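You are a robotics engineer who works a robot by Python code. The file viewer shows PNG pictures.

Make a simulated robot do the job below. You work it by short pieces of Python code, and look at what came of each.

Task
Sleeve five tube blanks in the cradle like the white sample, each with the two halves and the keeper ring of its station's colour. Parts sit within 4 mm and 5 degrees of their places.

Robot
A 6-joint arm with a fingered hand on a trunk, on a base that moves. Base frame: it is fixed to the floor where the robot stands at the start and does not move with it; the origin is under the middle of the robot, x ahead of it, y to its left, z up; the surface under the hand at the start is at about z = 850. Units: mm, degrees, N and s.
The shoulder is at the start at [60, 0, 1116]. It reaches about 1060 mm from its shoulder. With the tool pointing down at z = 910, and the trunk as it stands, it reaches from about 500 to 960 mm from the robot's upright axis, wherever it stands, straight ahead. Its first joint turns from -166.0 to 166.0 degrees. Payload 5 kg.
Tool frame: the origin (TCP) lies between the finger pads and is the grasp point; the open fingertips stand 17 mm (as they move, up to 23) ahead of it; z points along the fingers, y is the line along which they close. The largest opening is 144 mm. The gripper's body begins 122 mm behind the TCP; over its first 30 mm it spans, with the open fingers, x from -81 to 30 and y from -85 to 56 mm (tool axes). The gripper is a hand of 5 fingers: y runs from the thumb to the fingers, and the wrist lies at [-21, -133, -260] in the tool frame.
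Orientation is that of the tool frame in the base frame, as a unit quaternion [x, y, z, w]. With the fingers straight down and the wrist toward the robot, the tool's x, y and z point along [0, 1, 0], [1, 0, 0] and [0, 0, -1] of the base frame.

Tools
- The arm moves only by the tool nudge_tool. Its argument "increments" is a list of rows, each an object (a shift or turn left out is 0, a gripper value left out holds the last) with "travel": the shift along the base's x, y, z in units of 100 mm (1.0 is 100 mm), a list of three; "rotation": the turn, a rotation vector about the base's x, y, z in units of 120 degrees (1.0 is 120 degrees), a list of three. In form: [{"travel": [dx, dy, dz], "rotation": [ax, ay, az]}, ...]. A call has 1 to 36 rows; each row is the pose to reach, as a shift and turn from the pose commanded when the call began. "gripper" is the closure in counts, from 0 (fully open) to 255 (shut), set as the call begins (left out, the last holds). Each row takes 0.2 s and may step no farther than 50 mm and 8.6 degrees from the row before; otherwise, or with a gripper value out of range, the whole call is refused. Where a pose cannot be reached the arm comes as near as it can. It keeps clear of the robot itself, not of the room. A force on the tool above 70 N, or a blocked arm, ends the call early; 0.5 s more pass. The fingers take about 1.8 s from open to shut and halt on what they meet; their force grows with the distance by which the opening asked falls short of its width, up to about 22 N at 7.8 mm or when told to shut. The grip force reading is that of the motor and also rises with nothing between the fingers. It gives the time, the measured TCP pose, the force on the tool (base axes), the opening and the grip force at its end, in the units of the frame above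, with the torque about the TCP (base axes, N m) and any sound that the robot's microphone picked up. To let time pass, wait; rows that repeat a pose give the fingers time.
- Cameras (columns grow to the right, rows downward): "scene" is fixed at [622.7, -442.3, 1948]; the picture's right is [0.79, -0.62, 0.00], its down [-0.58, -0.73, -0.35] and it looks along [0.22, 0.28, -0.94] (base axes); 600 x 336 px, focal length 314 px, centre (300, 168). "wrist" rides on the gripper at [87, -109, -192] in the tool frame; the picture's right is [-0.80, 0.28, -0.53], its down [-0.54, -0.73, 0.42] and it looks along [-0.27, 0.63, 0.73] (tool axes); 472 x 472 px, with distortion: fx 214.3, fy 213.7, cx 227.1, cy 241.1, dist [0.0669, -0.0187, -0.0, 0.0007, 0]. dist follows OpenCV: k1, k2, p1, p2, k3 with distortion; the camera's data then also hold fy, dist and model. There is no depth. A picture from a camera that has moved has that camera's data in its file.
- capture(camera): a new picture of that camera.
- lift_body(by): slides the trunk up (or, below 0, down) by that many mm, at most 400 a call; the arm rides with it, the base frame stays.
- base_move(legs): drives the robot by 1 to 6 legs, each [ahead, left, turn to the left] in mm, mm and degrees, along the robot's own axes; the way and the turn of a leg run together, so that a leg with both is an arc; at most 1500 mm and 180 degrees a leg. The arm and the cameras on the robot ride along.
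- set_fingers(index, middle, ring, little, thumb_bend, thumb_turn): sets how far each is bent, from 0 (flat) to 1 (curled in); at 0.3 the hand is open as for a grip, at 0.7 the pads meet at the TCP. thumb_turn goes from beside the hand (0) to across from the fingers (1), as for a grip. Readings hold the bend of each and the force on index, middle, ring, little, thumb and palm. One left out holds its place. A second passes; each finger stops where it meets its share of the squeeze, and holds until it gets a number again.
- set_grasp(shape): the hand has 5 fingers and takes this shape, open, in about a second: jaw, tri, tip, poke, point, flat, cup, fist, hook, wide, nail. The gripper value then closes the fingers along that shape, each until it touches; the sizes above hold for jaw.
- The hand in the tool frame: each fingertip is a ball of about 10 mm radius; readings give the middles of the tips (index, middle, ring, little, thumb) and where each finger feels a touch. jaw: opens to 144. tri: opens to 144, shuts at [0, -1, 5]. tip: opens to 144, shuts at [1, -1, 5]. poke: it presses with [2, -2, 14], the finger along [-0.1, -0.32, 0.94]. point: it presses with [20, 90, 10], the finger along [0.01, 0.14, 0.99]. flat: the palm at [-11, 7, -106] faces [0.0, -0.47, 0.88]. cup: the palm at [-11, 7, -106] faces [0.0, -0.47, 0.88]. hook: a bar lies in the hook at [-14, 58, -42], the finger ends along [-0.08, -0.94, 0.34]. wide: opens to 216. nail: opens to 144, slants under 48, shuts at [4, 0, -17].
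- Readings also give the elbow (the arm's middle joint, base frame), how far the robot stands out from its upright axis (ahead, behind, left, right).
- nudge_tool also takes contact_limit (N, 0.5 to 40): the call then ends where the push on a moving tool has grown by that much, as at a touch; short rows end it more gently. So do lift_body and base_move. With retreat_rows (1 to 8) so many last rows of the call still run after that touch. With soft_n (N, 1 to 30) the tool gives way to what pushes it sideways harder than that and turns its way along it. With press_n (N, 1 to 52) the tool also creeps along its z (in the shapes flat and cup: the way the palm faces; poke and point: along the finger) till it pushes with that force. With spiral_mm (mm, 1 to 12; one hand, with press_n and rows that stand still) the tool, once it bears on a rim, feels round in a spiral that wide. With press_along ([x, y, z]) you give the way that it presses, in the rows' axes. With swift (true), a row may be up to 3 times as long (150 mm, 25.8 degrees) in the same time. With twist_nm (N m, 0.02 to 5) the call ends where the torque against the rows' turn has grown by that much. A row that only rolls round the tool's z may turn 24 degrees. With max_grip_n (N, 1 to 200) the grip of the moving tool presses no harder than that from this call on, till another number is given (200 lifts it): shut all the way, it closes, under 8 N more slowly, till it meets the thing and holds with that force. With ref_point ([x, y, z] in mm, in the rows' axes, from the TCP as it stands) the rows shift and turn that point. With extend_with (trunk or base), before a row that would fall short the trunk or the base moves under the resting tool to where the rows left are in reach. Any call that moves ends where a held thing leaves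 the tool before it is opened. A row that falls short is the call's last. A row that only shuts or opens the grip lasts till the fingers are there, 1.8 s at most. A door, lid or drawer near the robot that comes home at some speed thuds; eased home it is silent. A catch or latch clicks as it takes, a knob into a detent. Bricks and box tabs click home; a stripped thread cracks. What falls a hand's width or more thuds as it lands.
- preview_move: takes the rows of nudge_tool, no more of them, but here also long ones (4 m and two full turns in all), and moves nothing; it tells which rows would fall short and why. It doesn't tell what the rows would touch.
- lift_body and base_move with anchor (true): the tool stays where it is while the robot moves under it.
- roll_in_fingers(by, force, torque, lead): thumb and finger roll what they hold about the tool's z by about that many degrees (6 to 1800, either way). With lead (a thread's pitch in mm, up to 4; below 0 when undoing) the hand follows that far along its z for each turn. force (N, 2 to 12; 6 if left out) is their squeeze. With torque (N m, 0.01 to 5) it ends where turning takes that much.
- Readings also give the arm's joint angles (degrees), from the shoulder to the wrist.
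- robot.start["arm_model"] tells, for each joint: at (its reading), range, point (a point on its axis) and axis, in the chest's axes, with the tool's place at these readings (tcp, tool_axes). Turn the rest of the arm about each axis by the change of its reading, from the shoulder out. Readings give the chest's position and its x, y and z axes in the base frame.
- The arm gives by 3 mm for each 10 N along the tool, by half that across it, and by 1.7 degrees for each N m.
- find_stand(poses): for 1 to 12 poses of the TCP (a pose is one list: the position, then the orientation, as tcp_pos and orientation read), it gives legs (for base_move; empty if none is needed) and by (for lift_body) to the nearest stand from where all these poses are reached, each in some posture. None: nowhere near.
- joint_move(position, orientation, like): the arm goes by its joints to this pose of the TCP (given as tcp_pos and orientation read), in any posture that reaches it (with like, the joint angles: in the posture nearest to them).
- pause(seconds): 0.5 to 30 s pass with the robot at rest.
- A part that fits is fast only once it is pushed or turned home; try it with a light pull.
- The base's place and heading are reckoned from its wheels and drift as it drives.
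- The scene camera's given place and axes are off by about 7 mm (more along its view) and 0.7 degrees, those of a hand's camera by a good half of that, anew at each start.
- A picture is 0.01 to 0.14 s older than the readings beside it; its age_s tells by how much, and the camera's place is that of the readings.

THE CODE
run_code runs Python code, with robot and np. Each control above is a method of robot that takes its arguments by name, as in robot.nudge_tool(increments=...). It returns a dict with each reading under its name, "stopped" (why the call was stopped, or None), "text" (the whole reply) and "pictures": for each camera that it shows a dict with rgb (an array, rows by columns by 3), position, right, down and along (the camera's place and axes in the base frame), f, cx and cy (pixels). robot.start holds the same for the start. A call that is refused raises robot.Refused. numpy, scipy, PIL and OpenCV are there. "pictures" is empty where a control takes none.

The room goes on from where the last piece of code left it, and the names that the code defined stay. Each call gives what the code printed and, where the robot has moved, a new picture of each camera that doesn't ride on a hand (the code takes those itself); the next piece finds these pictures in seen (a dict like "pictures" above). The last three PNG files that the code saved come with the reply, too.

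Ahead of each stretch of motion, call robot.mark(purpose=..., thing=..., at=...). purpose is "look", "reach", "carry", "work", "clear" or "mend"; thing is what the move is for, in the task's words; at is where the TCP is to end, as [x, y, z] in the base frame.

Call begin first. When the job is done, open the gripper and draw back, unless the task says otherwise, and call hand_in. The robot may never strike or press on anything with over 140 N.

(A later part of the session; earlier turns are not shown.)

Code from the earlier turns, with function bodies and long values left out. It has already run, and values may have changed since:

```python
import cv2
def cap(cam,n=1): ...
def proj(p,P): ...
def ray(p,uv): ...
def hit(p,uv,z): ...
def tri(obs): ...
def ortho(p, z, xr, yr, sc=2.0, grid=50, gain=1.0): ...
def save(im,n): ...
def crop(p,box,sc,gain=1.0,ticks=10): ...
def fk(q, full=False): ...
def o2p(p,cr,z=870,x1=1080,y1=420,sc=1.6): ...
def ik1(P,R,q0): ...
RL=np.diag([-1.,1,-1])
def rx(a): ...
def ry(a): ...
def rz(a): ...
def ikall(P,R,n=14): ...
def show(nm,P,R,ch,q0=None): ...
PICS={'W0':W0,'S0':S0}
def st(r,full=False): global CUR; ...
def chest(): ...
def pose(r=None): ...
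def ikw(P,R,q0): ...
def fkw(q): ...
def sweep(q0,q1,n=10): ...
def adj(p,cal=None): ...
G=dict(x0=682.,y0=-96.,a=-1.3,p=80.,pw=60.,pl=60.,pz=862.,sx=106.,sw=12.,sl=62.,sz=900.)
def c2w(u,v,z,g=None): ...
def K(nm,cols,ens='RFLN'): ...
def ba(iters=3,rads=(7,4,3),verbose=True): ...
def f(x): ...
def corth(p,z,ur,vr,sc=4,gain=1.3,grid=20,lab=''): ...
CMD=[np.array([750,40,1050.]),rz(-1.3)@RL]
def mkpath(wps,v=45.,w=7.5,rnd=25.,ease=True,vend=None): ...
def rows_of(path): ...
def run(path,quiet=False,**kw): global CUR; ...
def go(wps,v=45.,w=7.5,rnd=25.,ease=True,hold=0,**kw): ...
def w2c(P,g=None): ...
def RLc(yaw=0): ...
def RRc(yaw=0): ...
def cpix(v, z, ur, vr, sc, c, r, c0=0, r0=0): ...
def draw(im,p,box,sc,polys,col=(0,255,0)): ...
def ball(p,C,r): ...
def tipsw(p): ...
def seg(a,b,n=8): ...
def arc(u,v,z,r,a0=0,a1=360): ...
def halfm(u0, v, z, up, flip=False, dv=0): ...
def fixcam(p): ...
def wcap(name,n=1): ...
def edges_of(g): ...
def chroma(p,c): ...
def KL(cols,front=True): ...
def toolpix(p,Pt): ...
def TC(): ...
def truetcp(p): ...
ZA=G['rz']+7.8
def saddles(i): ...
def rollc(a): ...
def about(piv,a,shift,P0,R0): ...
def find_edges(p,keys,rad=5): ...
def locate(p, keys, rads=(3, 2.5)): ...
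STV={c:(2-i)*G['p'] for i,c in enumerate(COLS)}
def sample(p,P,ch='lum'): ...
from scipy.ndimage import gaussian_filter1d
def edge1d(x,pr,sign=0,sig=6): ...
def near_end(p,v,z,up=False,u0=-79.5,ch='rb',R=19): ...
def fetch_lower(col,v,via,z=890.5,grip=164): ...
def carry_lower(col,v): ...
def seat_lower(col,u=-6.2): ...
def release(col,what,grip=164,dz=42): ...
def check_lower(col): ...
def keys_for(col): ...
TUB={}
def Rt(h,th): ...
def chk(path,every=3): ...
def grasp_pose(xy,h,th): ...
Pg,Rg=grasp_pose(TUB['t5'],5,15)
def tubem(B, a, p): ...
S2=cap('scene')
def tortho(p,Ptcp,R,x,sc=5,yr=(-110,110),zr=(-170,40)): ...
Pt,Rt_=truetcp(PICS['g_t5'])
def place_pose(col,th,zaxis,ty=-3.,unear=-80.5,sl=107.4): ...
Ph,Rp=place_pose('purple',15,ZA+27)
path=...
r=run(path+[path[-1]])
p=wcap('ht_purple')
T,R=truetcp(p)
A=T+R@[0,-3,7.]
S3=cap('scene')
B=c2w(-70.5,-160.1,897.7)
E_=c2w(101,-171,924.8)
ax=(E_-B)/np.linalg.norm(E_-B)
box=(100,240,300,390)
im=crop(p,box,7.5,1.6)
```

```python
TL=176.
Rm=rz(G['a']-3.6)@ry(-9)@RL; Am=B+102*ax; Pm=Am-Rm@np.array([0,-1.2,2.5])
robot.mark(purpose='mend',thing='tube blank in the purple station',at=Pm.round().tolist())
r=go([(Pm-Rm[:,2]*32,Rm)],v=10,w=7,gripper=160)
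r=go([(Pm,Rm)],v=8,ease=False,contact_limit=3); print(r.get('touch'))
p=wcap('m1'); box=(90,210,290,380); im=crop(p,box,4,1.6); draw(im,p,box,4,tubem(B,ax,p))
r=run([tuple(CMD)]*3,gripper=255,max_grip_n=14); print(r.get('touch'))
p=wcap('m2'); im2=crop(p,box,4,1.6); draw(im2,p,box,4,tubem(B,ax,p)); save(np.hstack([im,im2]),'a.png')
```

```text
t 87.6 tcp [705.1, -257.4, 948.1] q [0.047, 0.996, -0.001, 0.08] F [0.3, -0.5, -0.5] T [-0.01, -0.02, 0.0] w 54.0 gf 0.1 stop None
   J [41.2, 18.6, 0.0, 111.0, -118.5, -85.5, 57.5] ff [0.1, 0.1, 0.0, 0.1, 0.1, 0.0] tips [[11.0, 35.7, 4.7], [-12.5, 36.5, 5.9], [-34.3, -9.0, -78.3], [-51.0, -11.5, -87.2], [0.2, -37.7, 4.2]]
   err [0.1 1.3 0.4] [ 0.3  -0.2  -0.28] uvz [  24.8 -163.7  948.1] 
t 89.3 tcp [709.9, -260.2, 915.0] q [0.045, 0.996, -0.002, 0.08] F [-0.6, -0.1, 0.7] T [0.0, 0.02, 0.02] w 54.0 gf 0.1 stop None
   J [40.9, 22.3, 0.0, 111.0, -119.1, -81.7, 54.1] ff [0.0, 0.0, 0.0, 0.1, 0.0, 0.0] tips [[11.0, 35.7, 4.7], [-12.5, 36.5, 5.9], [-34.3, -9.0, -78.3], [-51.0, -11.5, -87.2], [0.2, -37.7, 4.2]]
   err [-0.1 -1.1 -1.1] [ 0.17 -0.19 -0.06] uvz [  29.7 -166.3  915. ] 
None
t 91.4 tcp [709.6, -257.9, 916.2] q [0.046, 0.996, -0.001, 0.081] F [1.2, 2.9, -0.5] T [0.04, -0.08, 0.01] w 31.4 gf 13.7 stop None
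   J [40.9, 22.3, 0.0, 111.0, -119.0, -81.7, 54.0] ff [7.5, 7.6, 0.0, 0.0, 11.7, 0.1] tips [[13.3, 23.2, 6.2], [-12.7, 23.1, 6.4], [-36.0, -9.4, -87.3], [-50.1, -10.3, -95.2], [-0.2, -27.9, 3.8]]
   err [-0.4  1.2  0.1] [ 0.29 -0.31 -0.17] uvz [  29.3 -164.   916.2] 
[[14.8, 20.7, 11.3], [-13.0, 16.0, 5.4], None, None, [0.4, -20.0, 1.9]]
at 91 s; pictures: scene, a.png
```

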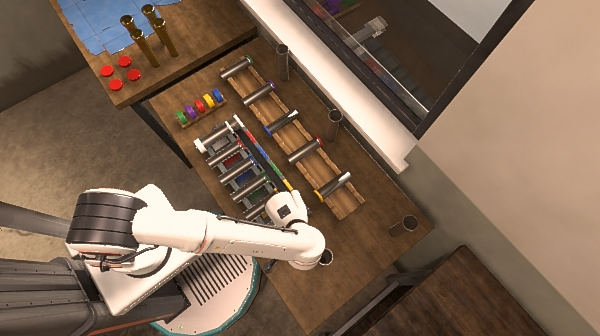

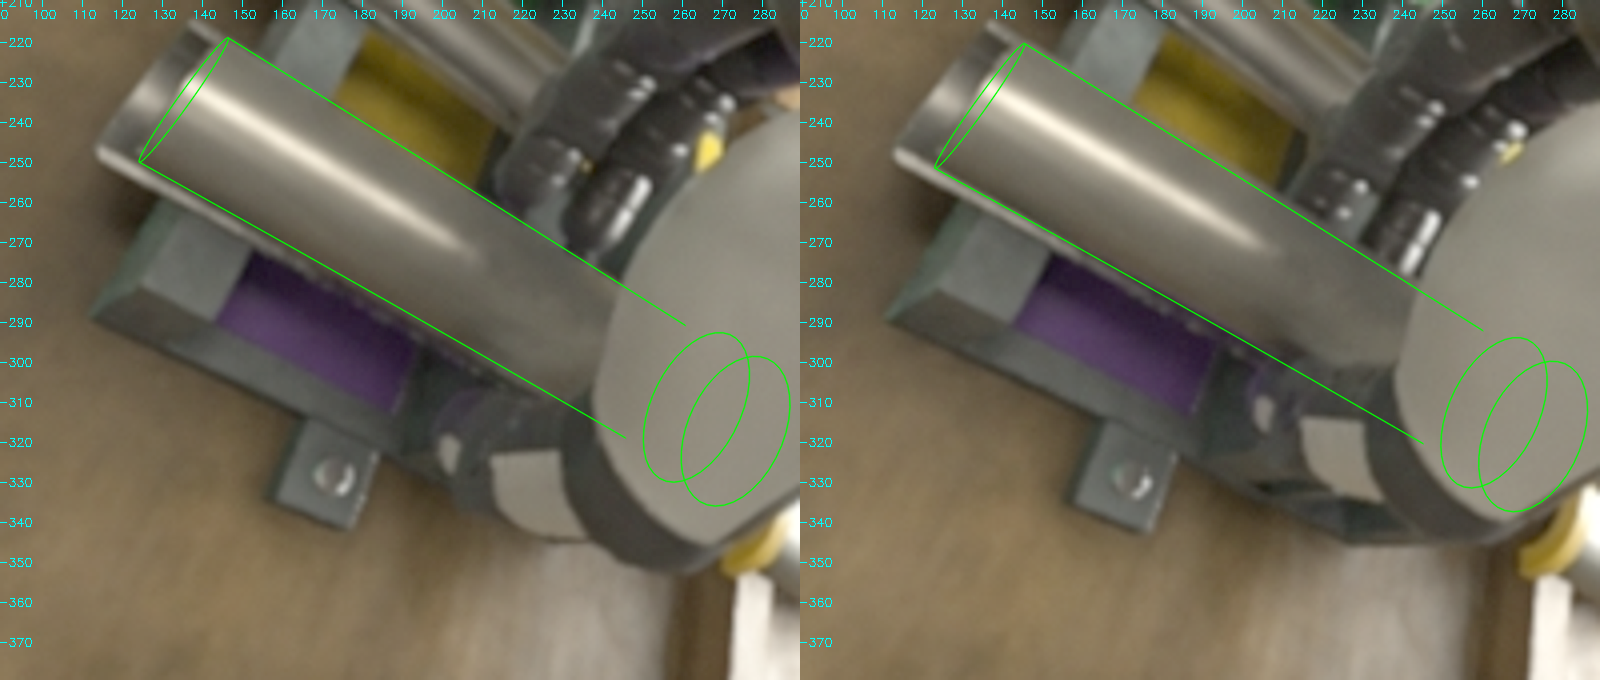

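```python
def tp(u,v,z,R,off=(0,-2,1.5)): return (c2w(u,v,z)-R@np.array(off),R)
vs=STV['purple']
path=[tp(28,-165,917,Rm),tp(24,-162.5,920,rz(G['a']-2)@ry(-8)@RL),tp(19.5,vs,920,rz(G['a']-.5)@ry(-5)@RL),tp(19,vs,918,rz(G['a'])@ry(-2)@RL),tp(19,vs,917,RLc()),tp(19,vs,917,RLc())]
r=run(path); print(r.get('touch'))
p=wcap('m3'); locate(p,K('s',['purple'],'RFN')+K('p',['purple'],'RF')+K('f',['lumpurple','lumyellow'],'N'))
T,R=truetcp(p); A=T+R@[0,-2,1.5]; ax=-R[:,0]
box=(90,200,300,390); im=crop(p,box,7,1.6); draw(im,p,box,7,tubem(A-102*ax,ax,p)); draw(im,p,box,7,halfm(-79.3,vs,ZA-.8,False),(255,255,0)); save(im,'a.png')
print(w2c(A-102*ax),w2c(A))
```

```text
t 92.9 tcp [699.9, -251.9, 917.9] q [0.014, 1.0, 0.001, 0.002] F [-0.7, -0.3, -3.0] T [0.03, -0.05, 0.01] w 30.6 gf 13.4 stop None
   J [37.7, 25.5, 0.0, 105.6, -123.1, -89.2, 65.3] ff [6.6, 6.8, 0.0, 0.0, 13.2, 0.0] tips [[12.4, 23.0, 4.8], [-13.0, 23.1, 5.5], [-35.9, -5.9, -93.9], [-52.0, -8.6, -99.6], [-0.6, -28.8, 4.9]]
   err [ 0.4 -0.2 -0.6] [ 0.11 -0.23 -0.11] uvz [  19.5 -158.3  917.9] 
[[13.1, 14.0, 5.2], [-13.1, 15.4, 5.5], None, None, [-0.1, -19.5, 2.0]]
locate n 14 dp [ 1.24 -0.01 -0.01  0.   -0.01 -0.01] rms 0.67 tcp [  20.2 -157.9  917.8]
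[ -81.77918979 -159.74449293  915.91458488] [  20.21991617 -159.89868854  916.31283945]
at 93 s; pictures: scene, a.png
```

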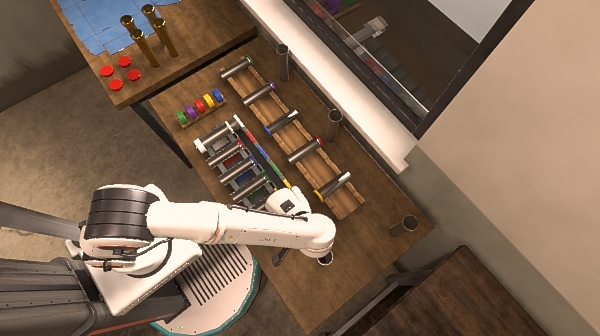

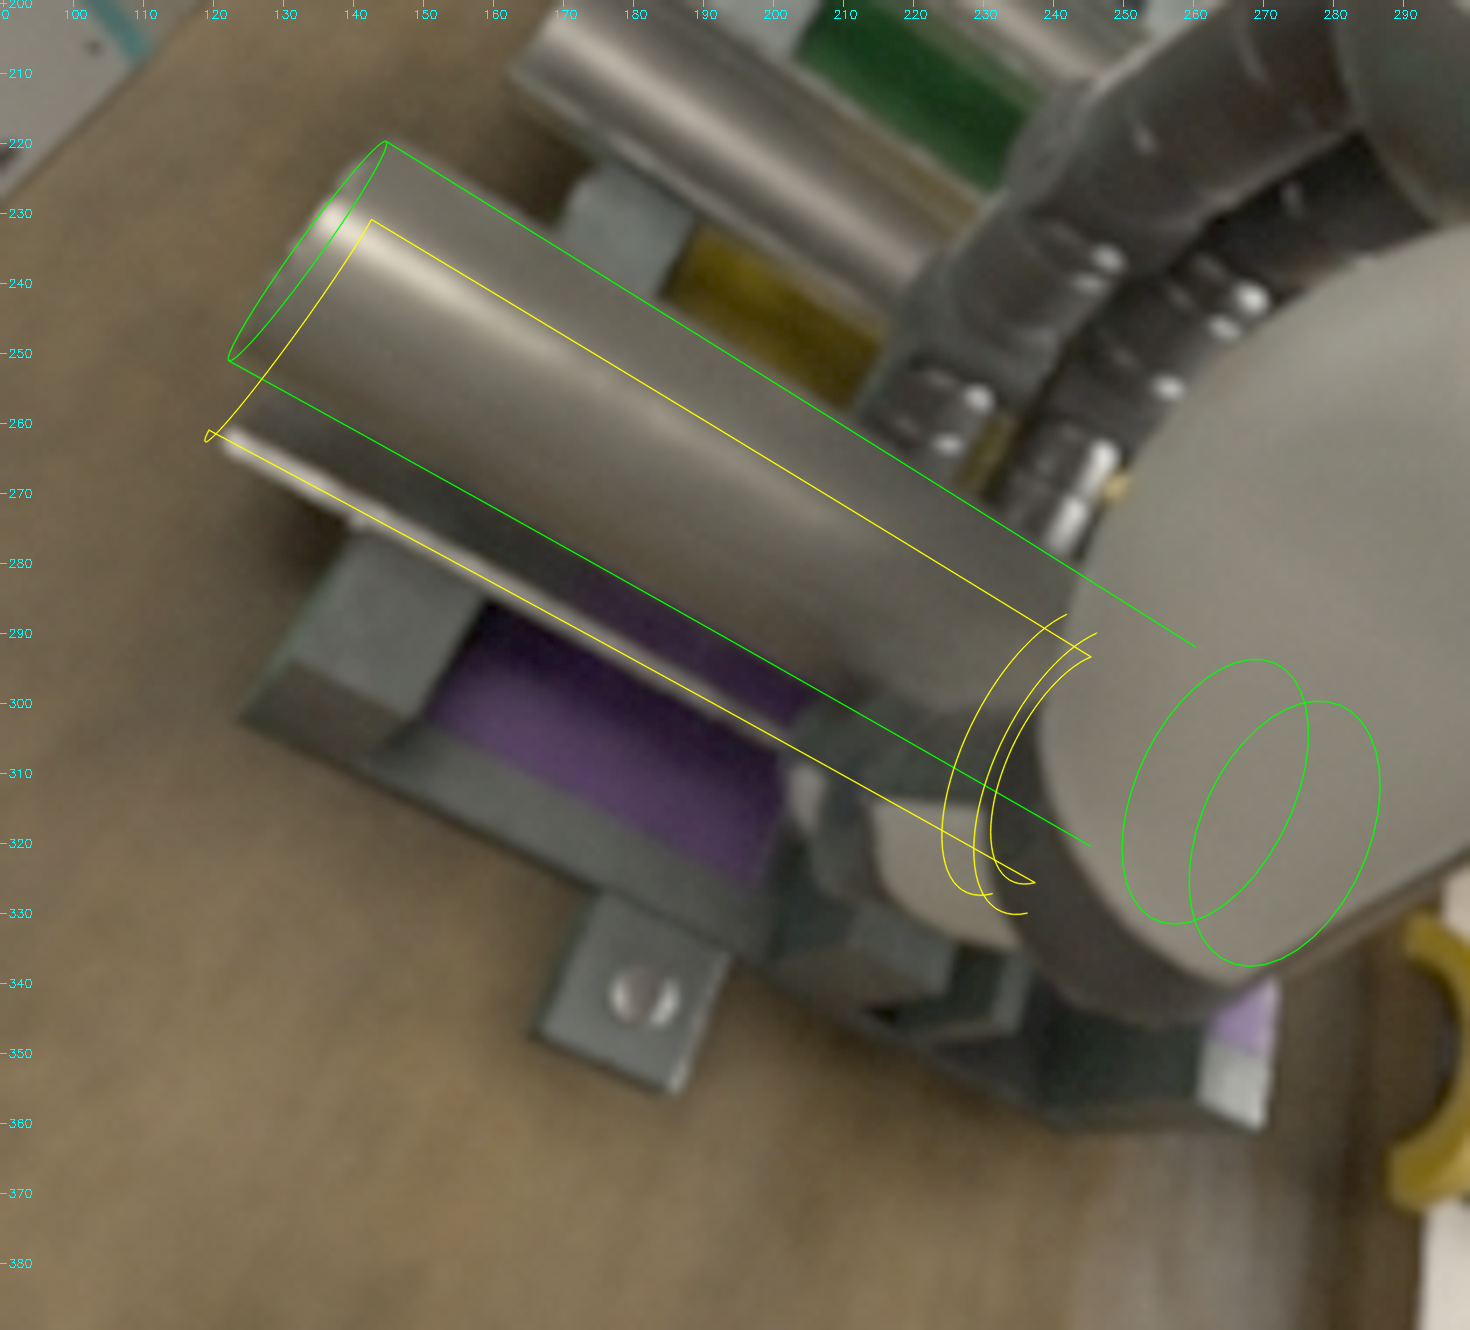

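```python
r=go([tp(18.3,vs,903,RLc())],v=4,ease=False,contact_limit=5); print(r.get('touch'))
p=wcap('m4'); locate(p,K('s',['purple'],'RFN')+K('p',['purple'],'RF')+K('f',['lumpurple','lumyellow'],'N'))
T,R=truetcp(p); A=T+R@[0,-2,1.5]; ax=-R[:,0]
box=(90,200,300,390); im=crop(p,box,7,1.6); draw(im,p,box,7,tubem(A-102*ax,ax,p)); draw(im,p,box,7,halfm(-79.3,vs,ZA-.8,False),(255,255,0)); save(im,'a.png')
print(w2c(A-102*ax),w2c(A))
```

```text
t 94.3 tcp [699.6, -251.6, 909.9] q [0.014, 1.0, 0.002, 0.003] F [-0.1, -0.6, -1.4] T [0.0, -0.06, 0.0] w 30.7 gf 14.1 stop stopped in row 4: the force on the tool changed by as much as was asked; the commanded pose now lies on the row's line, as far along as the tool got
   J [37.7, 26.2, 0.0, 105.9, -123.4, -88.0, 64.1] ff [6.2, 7.1, 0.1, 0.0, 13.3, 0.0] tips [[12.4, 23.0, 4.8], [-12.8, 22.4, 5.1], [-35.9, -5.9, -93.9], [-52.0, -8.6, -99.6], [-0.6, -28.8, 4.9]]
   TEXT: time_s: 94.3 | stopped in row 4: the force on the tool changed by as much as was asked; the commanded pose now lies on the row's line, as far along as the tool got
   err [0.8 0.  5.4] [ 0.22 -0.35 -0.11] uvz [  19.1 -158.   909.9] 
[[12.4, 14.6, 4.7], [-12.4, 15.0, 5.3], None, None, [-0.2, -20.6, 2.4]]
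locate n 15 dp [ 0.91 -0.12 -0.03 -0.01 -0.01 -0.  ] rms 0.56 tcp [  20.4 -158.1  909.9]
[ -81.62481987 -159.98144402  907.74534692] [  20.37301759 -160.09356721  908.40000932]
at 94 s; pictures: scene, a.png
```

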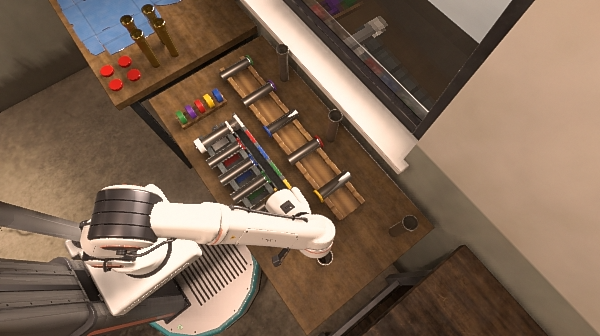

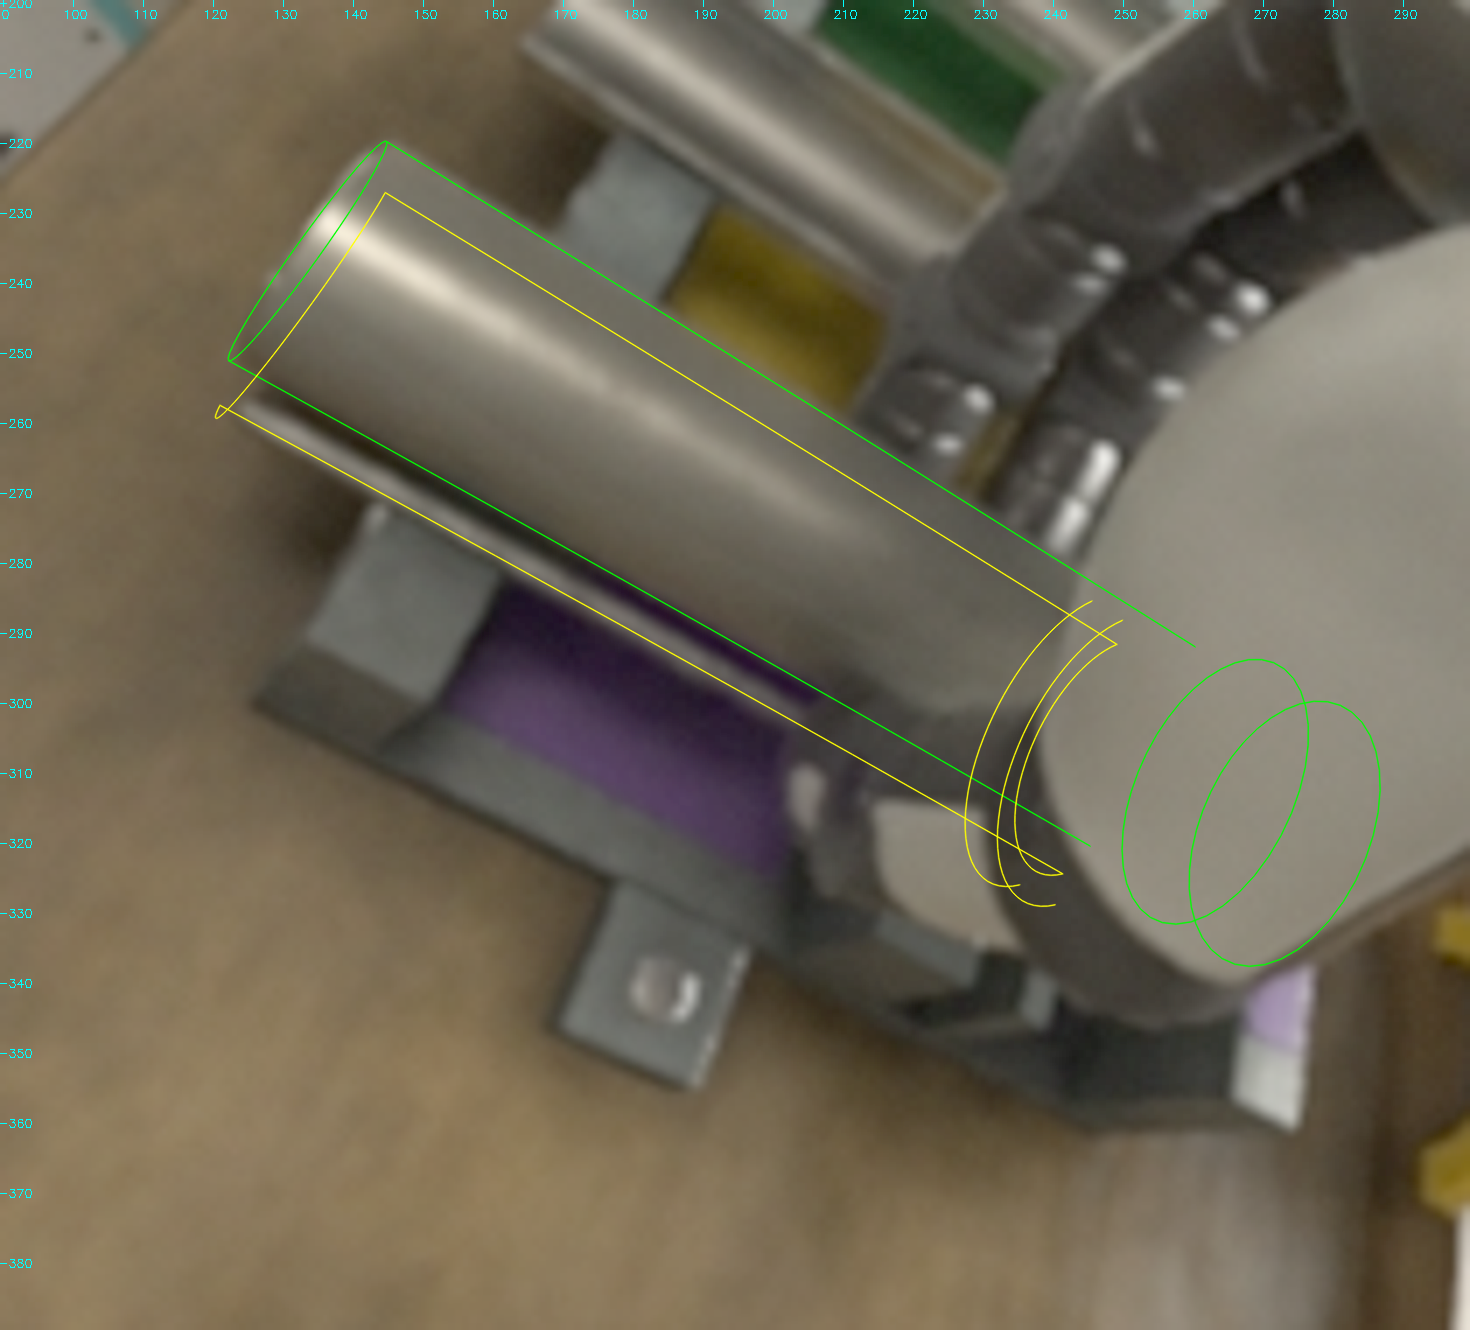

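```python
CMD[0]=c2w(18.8,vs+2,910); 
release('purple','tube blank',grip=168,dz=50)
def check_tube(col,keys=None):
    p=wcap('ct_'+col); locate(p,keys or keys_for(col)+K('f',['lum'+col],'N'))
    box=(80,200,300,400); im=crop(p,box,6.5,1.6); draw(im,p,box,6.5,tubem(c2w(-81.5,STV[col],ZA-.5),rz(G['a'])[:,0],p)); draw(im,p,box,6.5,halfm(-79.3,STV[col],ZA-.8,False),(255,255,0)); return im
save(check_tube('purple',K('s',['purple'],'RFN')+K('p',['purple'],'RF')+K('f',['lumpurple','lumyellow'],'N')),'a.png')
```

```text
t 96.8 tcp [698.4, -250.8, 957.9] q [0.014, 1.0, 0.001, 0.003] F [0.6, -0.7, -0.4] T [0.02, 0.02, 0.01] w 49.3 gf 0.0 stop None
   J [37.7, 21.6, 0.0, 104.7, -121.5, -94.4, 69.7] ff [0.0, 0.0, 0.0, 0.1, 0.0, 0.0] tips [[12.8, 34.0, 6.3], [-12.1, 34.8, 4.9], [-35.7, -9.9, -78.5], [-51.9, -10.9, -87.8], [0.1, -36.3, 4.6]]
   err [-0.9  0.9 -2.1] [ 0.11 -0.35 -0.11] uvz [  17.9 -157.2  957.9] 
locate n 16 dp [ 1.04 -0.04 -0.   -0.   -0.02 -0.03] rms 0.45 tcp [  19.1 -156.9  957.7]
at 97 s; pictures: scene, a.png
```

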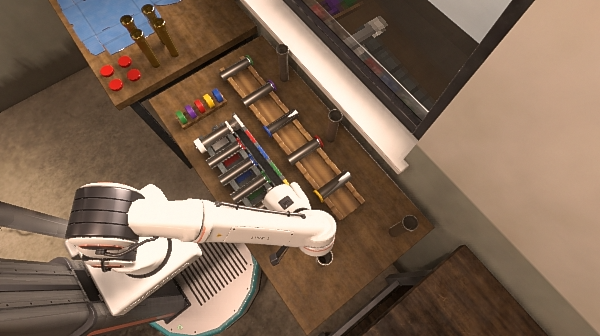

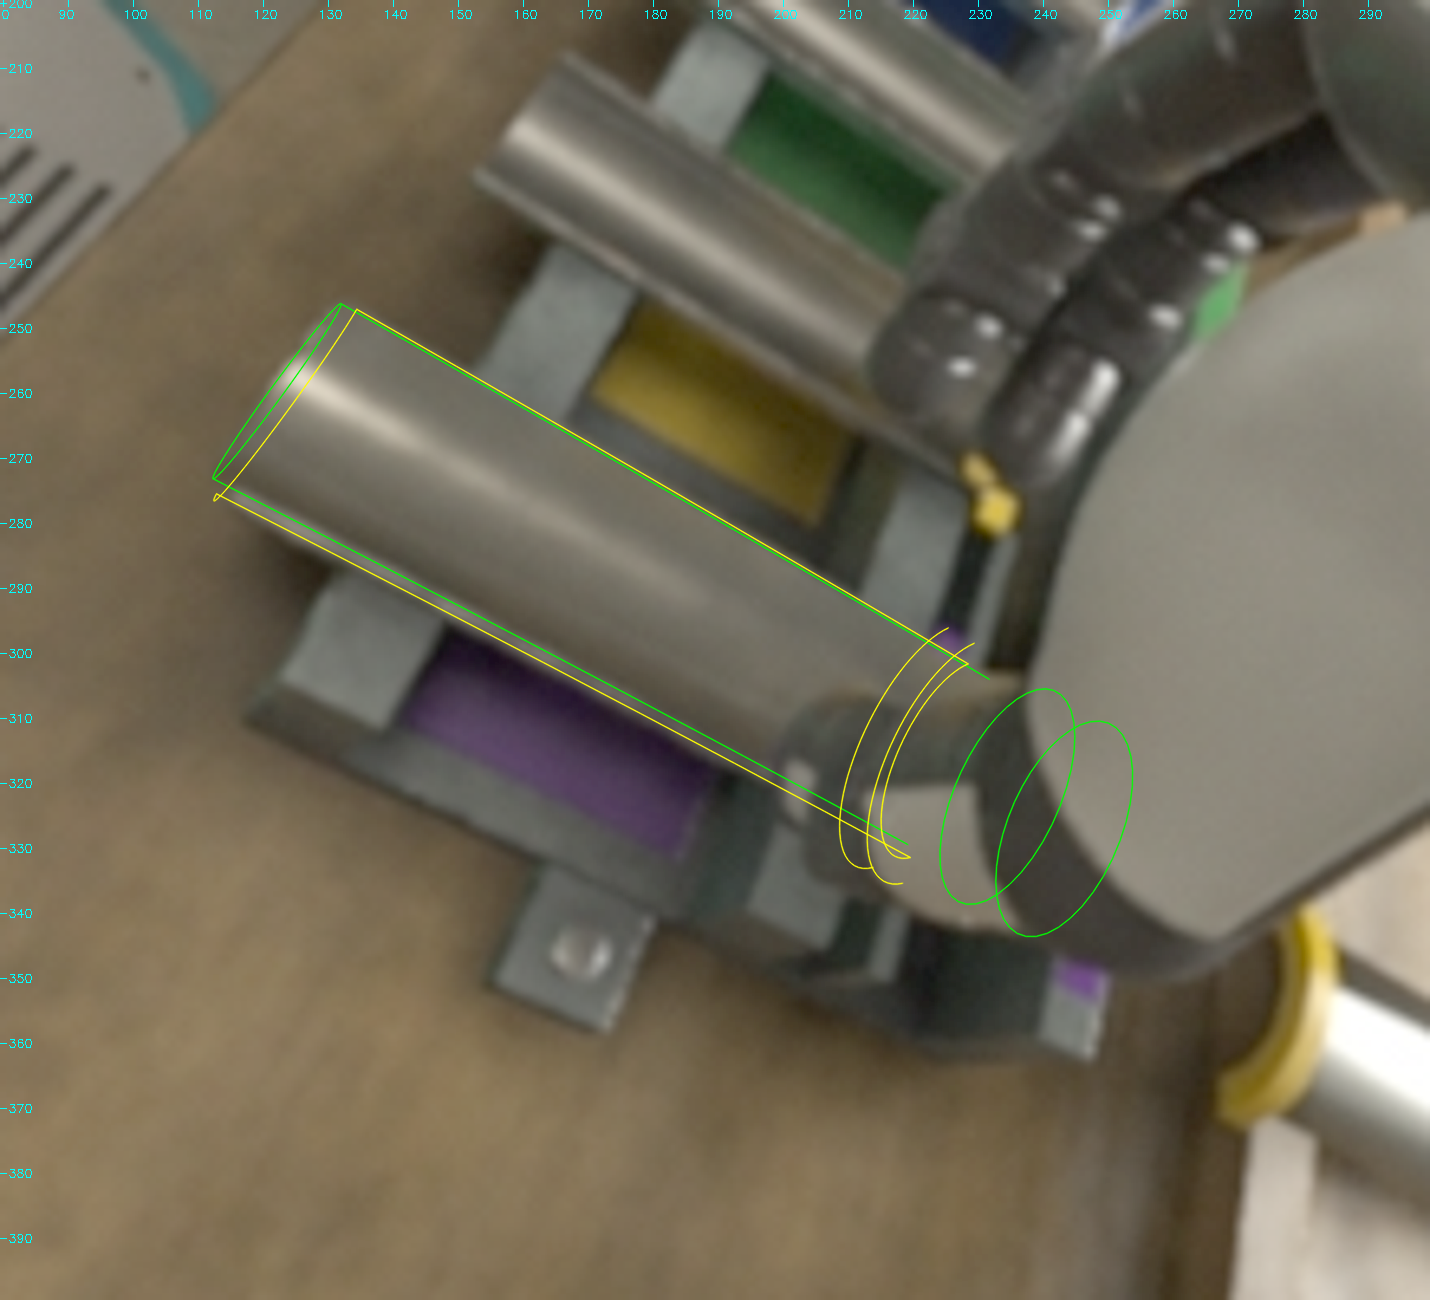

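```python
ZT=848.3   # tube's plain end on the table
def grasp_pose(xy,h,th,zg=950.,off=(0,-2,2.)):
    R=Rt(h,th); return np.r_[xy[:2],zg]-R@np.array(off),R
def fit_tube_xy(p,xy,zs=(865,925)):
    # sideways offset of a standing tube from its two silhouettes
    C=adj(p)['position']; d=np.r_[xy[:2]-C[:2],0]; D=np.linalg.norm(d); d/=D; e=np.array([-d[1],d[0],0]); out=[]
    for s in(-1,1):
        ts=s*17.8+np.arange(-6,6,.1); Z=np.linspace(*zs,25)
        P=np.r_[xy[:2],0]+ts[:,None,None]*e+Z[None,:,None]*np.array([0,0,1.])
        pr=sample(p,P); g=np.abs(gaussian_filter1d(pr,5,order=1,axis=0,mode='nearest')).mean(1); j=np.argmax(g); w=np.clip(g-.6*g[j],0,None)*(np.abs(ts-ts[j])<2); out.append((w*ts).sum()/w.sum())
    print('silhouettes',np.round(out,1),'offset',round(np.mean(out),1),'width',round(out[1]-out[0],1)); return np.mean(out),e
def take_tube(n,h,th,via,zg=950.,back=52,up=18):
    Pg,Rg=grasp_pose(TUB[n],h,th,zg); pre=Pg+rz(h)@np.array([-back,0,up])
    path=mkpath(via+[(pre,Rg)],v=45,w=7.5,rnd=40); chk(path,4)
    robot.mark(purpose='reach',thing='tube blank',at=Pg.round().tolist())
    r=run(path,gripper=142)
    p=wcap('p_'+n); fit_tube_xy(p,TUB[n])
    box=(60,180,300,400); im=crop(p,box,5,1.6,ticks=20); draw(im,p,box,5,tubem(np.r_[TUB[n][:2],ZT],[0,0,1],p)); save(im,'a.png')
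    return Pg,Rg
def close_tube(n,Pg,Rg):
    r=go([(Pg,Rg)],v=20)
    p=wcap('g_'+n); fit_tube_xy(p,TUB[n])
    r=run([tuple(CMD)]*4,gripper=255,max_grip_n=14); print(r.get('touch'))
    p2=wcap('k_'+n); box=(80,190,300,380); ims=[]
    for q in(p,p2): im=crop(q,box,3.6,1.6,ticks=20); draw(im,q,box,3.6,tubem(np.r_[TUB[n][:2],ZT],[0,0,1],q)); ims.append(im)
    save(np.hstack(ims),'b.png'); return r
Pg,Rg=take_tube('t4',-3,8,[([672,-275,1000],Rt(-1,62)),([640,-370,990],Rt(-3,22))])
```

```text
0 [ 696. -254.  965.] [  39.   20.  106. -121.  -94.   66.] cam [ 596. -361. 1151.] wr [ 699. -388. 1225.]
4 [ 670. -283.  998.] [  54.    7.  122. -108.  -90.   31.] cam [ 494. -388. 1118.] wr [ 551. -413. 1232.]
8 [ 646. -351.  992.] [  73.   17.  125.  -90. -100.   -5.] cam [ 432. -450. 1013.] wr [ 426. -474. 1141.]
12 [ 666. -430.  968.] [  78.   40.  111.  -73. -117.  -19.] cam [ 458. -528.  909.] wr [ 404. -549. 1025.]
rows 13 min margin 21.5 max err 0.0 max step 10.0
t 99.9 tcp [664.0, -428.3, 966.6] q [0.021, 0.753, -0.016, 0.658] F [-0.3, -0.7, 0.2] T [0.0, 0.02, 0.01] w 62.6 gf 0.2 stop None
   J [78.2, 39.8, 0.0, 111.2, -73.2, -116.9, -19.2] ff [0.1, 0.0, 0.1, 0.0, 0.0, 0.0] tips [[13.4, 41.9, 5.8], [-13.2, 41.8, 5.3], [-35.7, -9.9, -78.5], [-51.9, -10.9, -87.8], [-0.6, -43.1, 4.0]]
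   err [-1.6  1.3 -1.7] [ 0.19 -0.3  -0.02] uvz [ -11.8 -335.6  966.6] 
silhouettes [-17.   18.4] offset 0.7 width 35.5
at 100 s; pictures: scene, a.png
```

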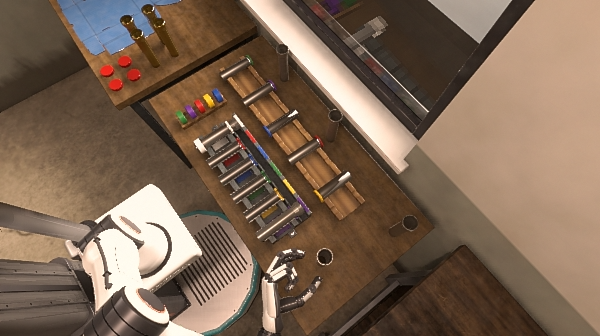

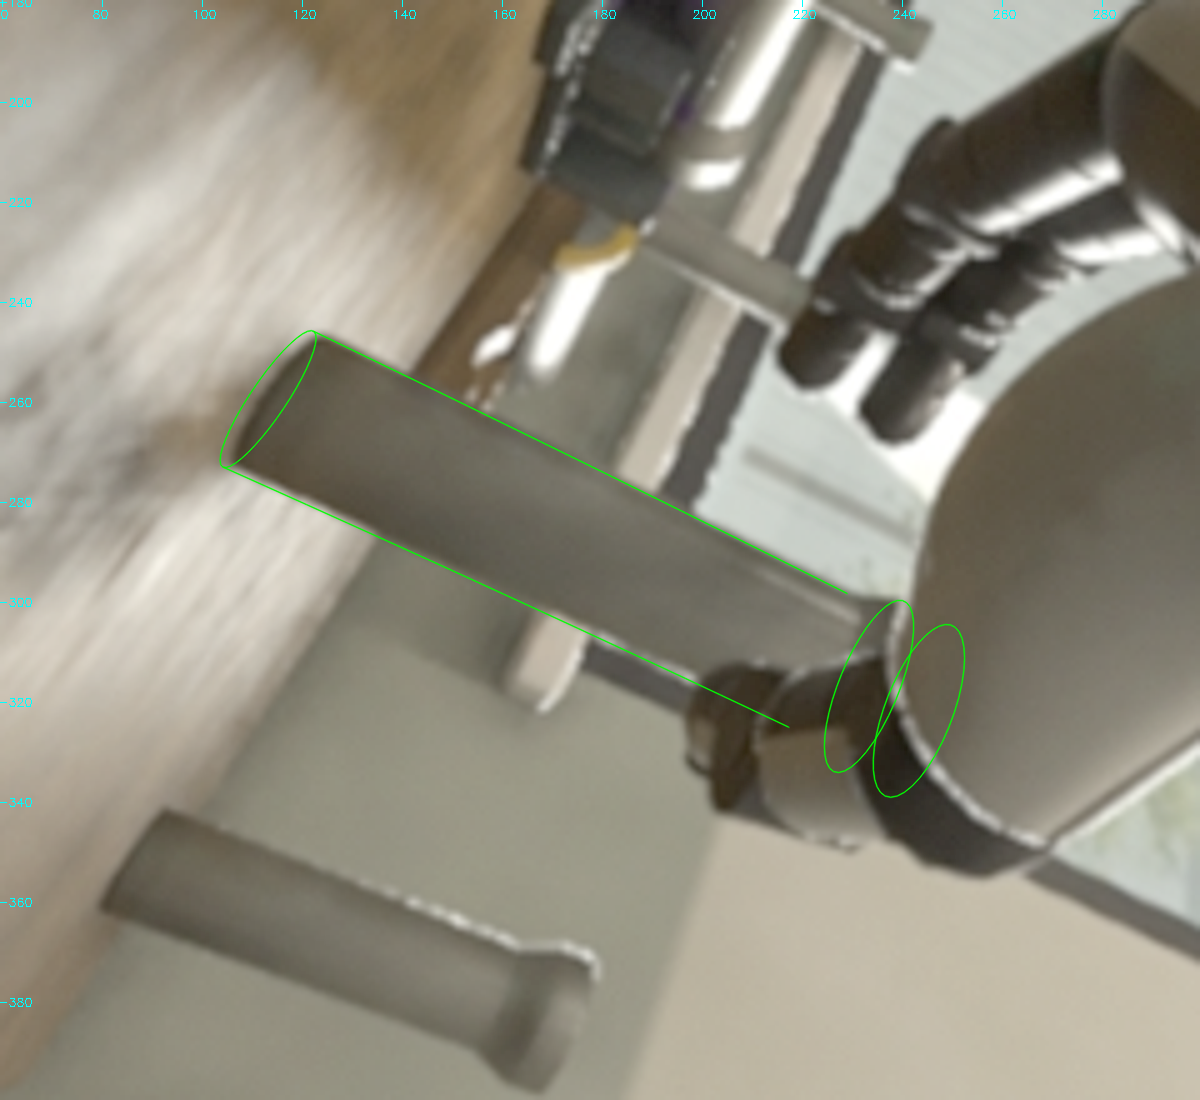

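```python
ZT=849.7
r=close_tube('t4',Pg,Rg)
```

```text
t 101.1 tcp [717.1, -431.7, 948.2] q [0.021, 0.754, -0.018, 0.656] F [-0.2, 0.0, -0.6] T [-0.03, 0.02, -0.04] w 62.6 gf 0.1 stop None
   J [72.4, 43.7, 0.0, 107.1, -70.2, -112.9, -20.2] ff [0.0, 0.1, 0.0, 0.0, 0.0, 0.0] tips [[13.4, 41.9, 5.8], [-13.2, 41.8, 5.3], [-35.7, -9.9, -78.5], [-51.9, -10.9, -87.8], [-0.6, -43.1, 4.0]]
   err [-0.5  0.6 -2.1] [ 0.02 -0.05 -0.17] uvz [  41.3 -337.6  948.2] 
silhouettes [-16.5  19.2] offset 1.3 width 35.7
t 103.8 tcp [716.7, -431.8, 948.2] q [0.022, 0.754, -0.018, 0.656] F [-0.1, -0.2, 0.6] T [-0.05, -0.03, 0.01] w 27.8 gf 13.8 stop None
   J [72.4, 43.6, 0.0, 107.2, -70.2, -112.8, -20.2] ff [6.7, 6.2, 0.0, 0.0, 13.2, 0.0] tips [[12.2, 22.9, 5.9], [-13.3, 22.8, 6.6], [-35.1, -8.9, -91.0], [-52.3, -8.1, -98.7], [-0.2, -27.7, 3.9]]
   err [-0.9  0.5 -2.1] [ 0.1  -0.05 -0.26] uvz [  40.9 -337.7  948.2] 
[[11.3, 16.2, 4.9], [-12.0, 15.2, 2.5], None, None, [0.2, -19.5, 2.0]]
at 104 s; pictures: scene, b.png
```

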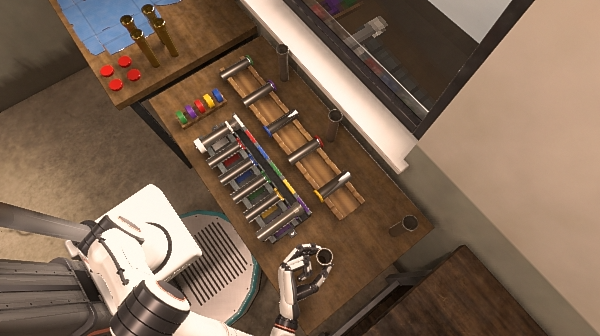

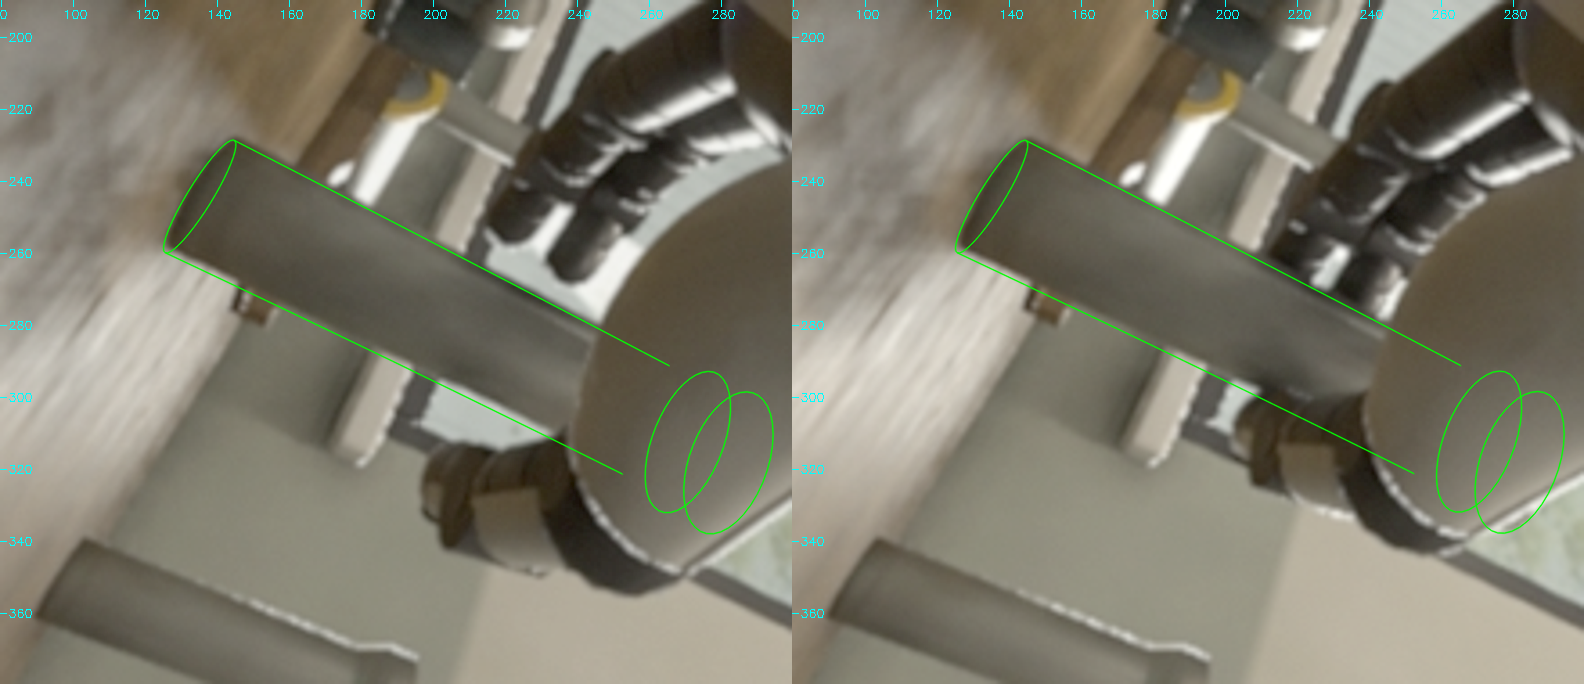

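```python
HT={}
def carry_tube(n,col,th,via,off=(0,-2,2.)):
    p=PICS['k_'+n]; T,R=truetcp(p); s=(T+R@np.array(off))[2]-ZT
    a_t=np.array([-np.cos(np.radians(th)),0,-np.sin(np.radians(th))]); HT.update(s=s,a=a_t,off=np.array(off),col=col)
    Rp=Rt(G['a'],90+th); Ph=c2w(-81.8+s,STV[col],ZA+27)-Rp@np.array(off)
    path=mkpath(via+[(Ph+[0,0,42],Rp),(Ph,Rp)],v=36,w=6.5,rnd=40); chk(path,4)
    print('plain end',[(P+R_@(np.array(off)-s*a_t)).round().tolist() for P,R_ in path[::2]])
    robot.mark(purpose='carry',thing='tube blank',at=(Ph-[0,0,16]).round().tolist())
    r=run(path+[path[-1]]); print(r.get('touch'))
    if r['stopped']: return r
    look_tube('ht_'+col); return r
def look_tube(name):
    col=HT['col']; p=wcap(name); locate(p,keys_for(col)+K('f',['lum'+col],'N')+K('p',[col],'FN'))
    T,R=truetcp(p); A=T+R@HT['off']; ax=R@HT['a']
    box=(80,190,300,390); im=crop(p,box,6.5,1.6); draw(im,p,box,6.5,tubem(A-HT['s']*ax,ax,p)); draw(im,p,box,6.5,halfm(-79.3,STV[col],ZA-.8,False),(255,255,0)); save(im,'a.png')
    print('model end',w2c(A-HT['s']*ax).round(1),'grip',w2c(A).round(1),'cmd',w2c(CMD[0]).round(1))
r=carry_tube('t4','yellow',8,[(Pg+[-3,0,35],Rg),([690,-375,1020],Rt(-2,42)),([695,-270,1005],Rt(-1.5,82))])
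```

```text
0 [ 716. -432.  966.] [  72.   41.  108.  -70. -114.  -18.] cam [ 509. -531.  906.] wr [ 455. -552. 1023.]
4 [ 700. -398. 1006.] [  69.   24.  113.  -86. -102.    0.] cam [ 485. -498. 1020.] wr [ 475. -522. 1147.]
8 [ 691. -347. 1016.] [  59.   14.  113. -103.  -95.   28.] cam [ 502. -450. 1116.] wr [ 546. -475. 1236.]
12 [ 694. -281. 1006.] [  44.   14.  108. -116.  -96.   59.] cam [ 565. -387. 1175.] wr [ 655. -413. 1265.]
16 [ 699. -174.  961.] [  28.   21.  106. -122.  -95.   82.] cam [ 637. -281. 1163.] wr [ 752. -308. 1216.]
18 [ 699. -172.  927.] [  28.   24.  108. -123.  -90.   78.] cam [ 637. -279. 1129.] wr [ 752. -306. 1182.]
rows 19 min margin 33.3 max err 0.0 max step 8.1
plain end [[718.0, -434.0, 867.0], [697.0, -421.0, 896.0], [668.0, -399.0, 913.0], [641.0, -377.0, 933.0], [624.0, -347.0, 945.0], [611.0, -314.0, 956.0], [603.0, -281.0, 970.0], [600.0, -229.0, 972.0], [601.0, -173.0, 959.0], [601.0, -171.0, 925.0]]
t 108.3 tcp [699.3, -170.9, 926.1] q [0.012, 0.998, 0.003, -0.065] F [-0.8, 0.3, -3.6] T [-0.01, -0.02, -0.01] w 28.0 gf 13.9 stop None
   J [28.2, 23.5, 0.0, 108.3, -122.7, -89.6, 77.1] ff [7.2, 6.5, 0.0, 0.0, 13.9, 0.0] tips [[12.2, 22.9, 5.9], [-13.6, 23.0, 5.1], [-35.8, -5.6, -92.2], [-51.9, -7.9, -99.9], [-0.2, -27.7, 3.9]]
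   err [ 0.3  0.7 -1.1] [ 0.24 -0.55  0.1 ] uvz [ 16.7 -77.3 926.1] 
[[12.5, 15.8, 5.1], [-12.0, 16.3, 2.9], None, None, [-0.1, -19.8, 1.8]]
locate n 44 dp [ 0.   -0.62  0.18 -0.02 -0.01 -0.02] rms 0.7 tcp [ 16.8 -77.3 925. ]
model end [-81.4 -79.4 922.1] grip [ 16.6 -79.3 923.1] cmd [ 16.4 -78.  927.2]
at 108 s; pictures: scene, a.png
```

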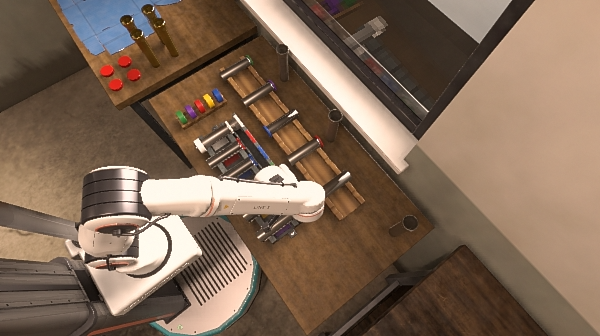

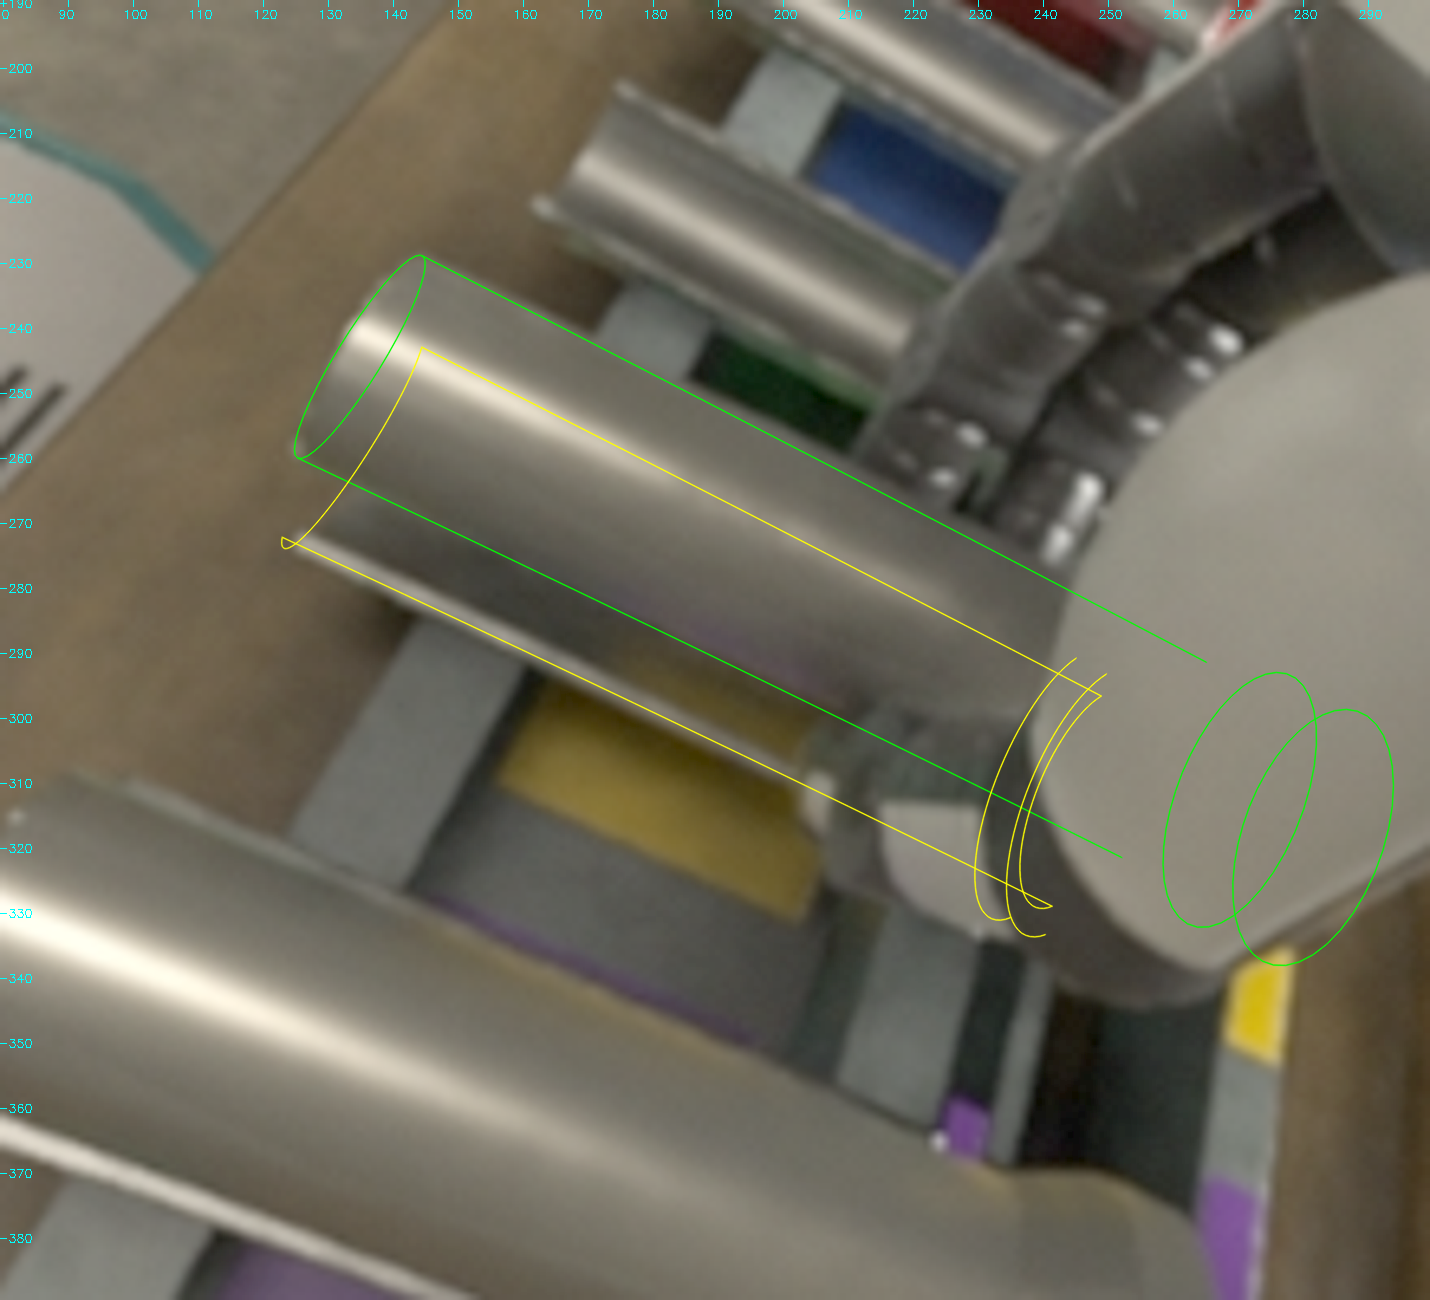

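```python
save(corth(PICS['ht_yellow'],ZA-.8,(-95,115),(-205,-115),6,lab='purple',grid=10,gain=1.6),'b.png')
def drop_tube(col,z,du=0,dv=0,grip=168):
    c=w2c(CMD[0]); R=CMD[1].copy()
    r=go([(c2w(c[0]+du,c[1]+dv,z),None)],v=6,ease=False,contact_limit=3); print(r.get('touch'))
    c=np.array([c[0]+du,c[1]+dv,w2c(CMD[0])[2]]); CMD[1]=R
    if c[2]>z+3: print('stopped high'); return False
    robot.mark(purpose='clear',thing='tube blank',at=c2w(c[0],c[1],c[2]+48).round().tolist())
    run([(c2w(c[0],c[1],c[2]+d),R) for d in (0,0,0,4,16,36,48)],gripper=grip)
    save(check_tube(col),'a.png'); return True
drop_tube('yellow',912.8)
```

```text
t 109.3 tcp [699.9, -170.7, 913.2] q [0.011, 0.998, 0.0, -0.068] F [-0.2, -1.1, -2.5] T [0.02, -0.01, 0.01] w 28.0 gf 14.2 stop None
   J [28.0, 24.8, 0.0, 108.4, -123.5, -87.9, 76.1] ff [7.2, 6.7, 0.0, 0.1, 13.9, 0.0] tips [[12.2, 22.9, 5.9], [-13.6, 23.0, 5.1], [-35.8, -5.6, -92.2], [-51.9, -7.9, -99.9], [-0.2, -27.7, 3.9]]
   err [0.9 0.9 0.4] [-0.09 -0.2   0.24] uvz [ 17.3 -77.1 913.2] 
[[12.3, 16.2, 5.3], [-12.2, 15.3, 3.2], None, None, [-0.3, -20.1, 2.3]]
t 112.4 tcp [698.2, -171.0, 961.5] q [0.011, 0.998, 0.0, -0.068] F [0.6, 0.4, 0.2] T [-0.01, 0.01, -0.02] w 47.1 gf 0.0 stop None
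   J [28.0, 20.2, 0.0, 107.1, -121.7, -94.4, 81.7] ff [0.0, 0.0, 0.1, 0.0, 0.1, 0.0] tips [[12.0, 33.4, 5.7], [-12.9, 32.9, 6.5], [-35.0, -10.0, -79.2], [-50.2, -10.7, -88.0], [0.0, -35.4, 4.1]]
   err [-0.8  0.6  0.7] [-0.09 -0.2   0.24] uvz [ 15.6 -77.5 961.5] 
locate n 42 dp [ 0.61 -0.13  0.08 -0.01 -0.03 -0.02] rms 0.61 tcp [ 16.1 -77.7 960.6]
at 112 s; pictures: scene, b.png, a.png
```

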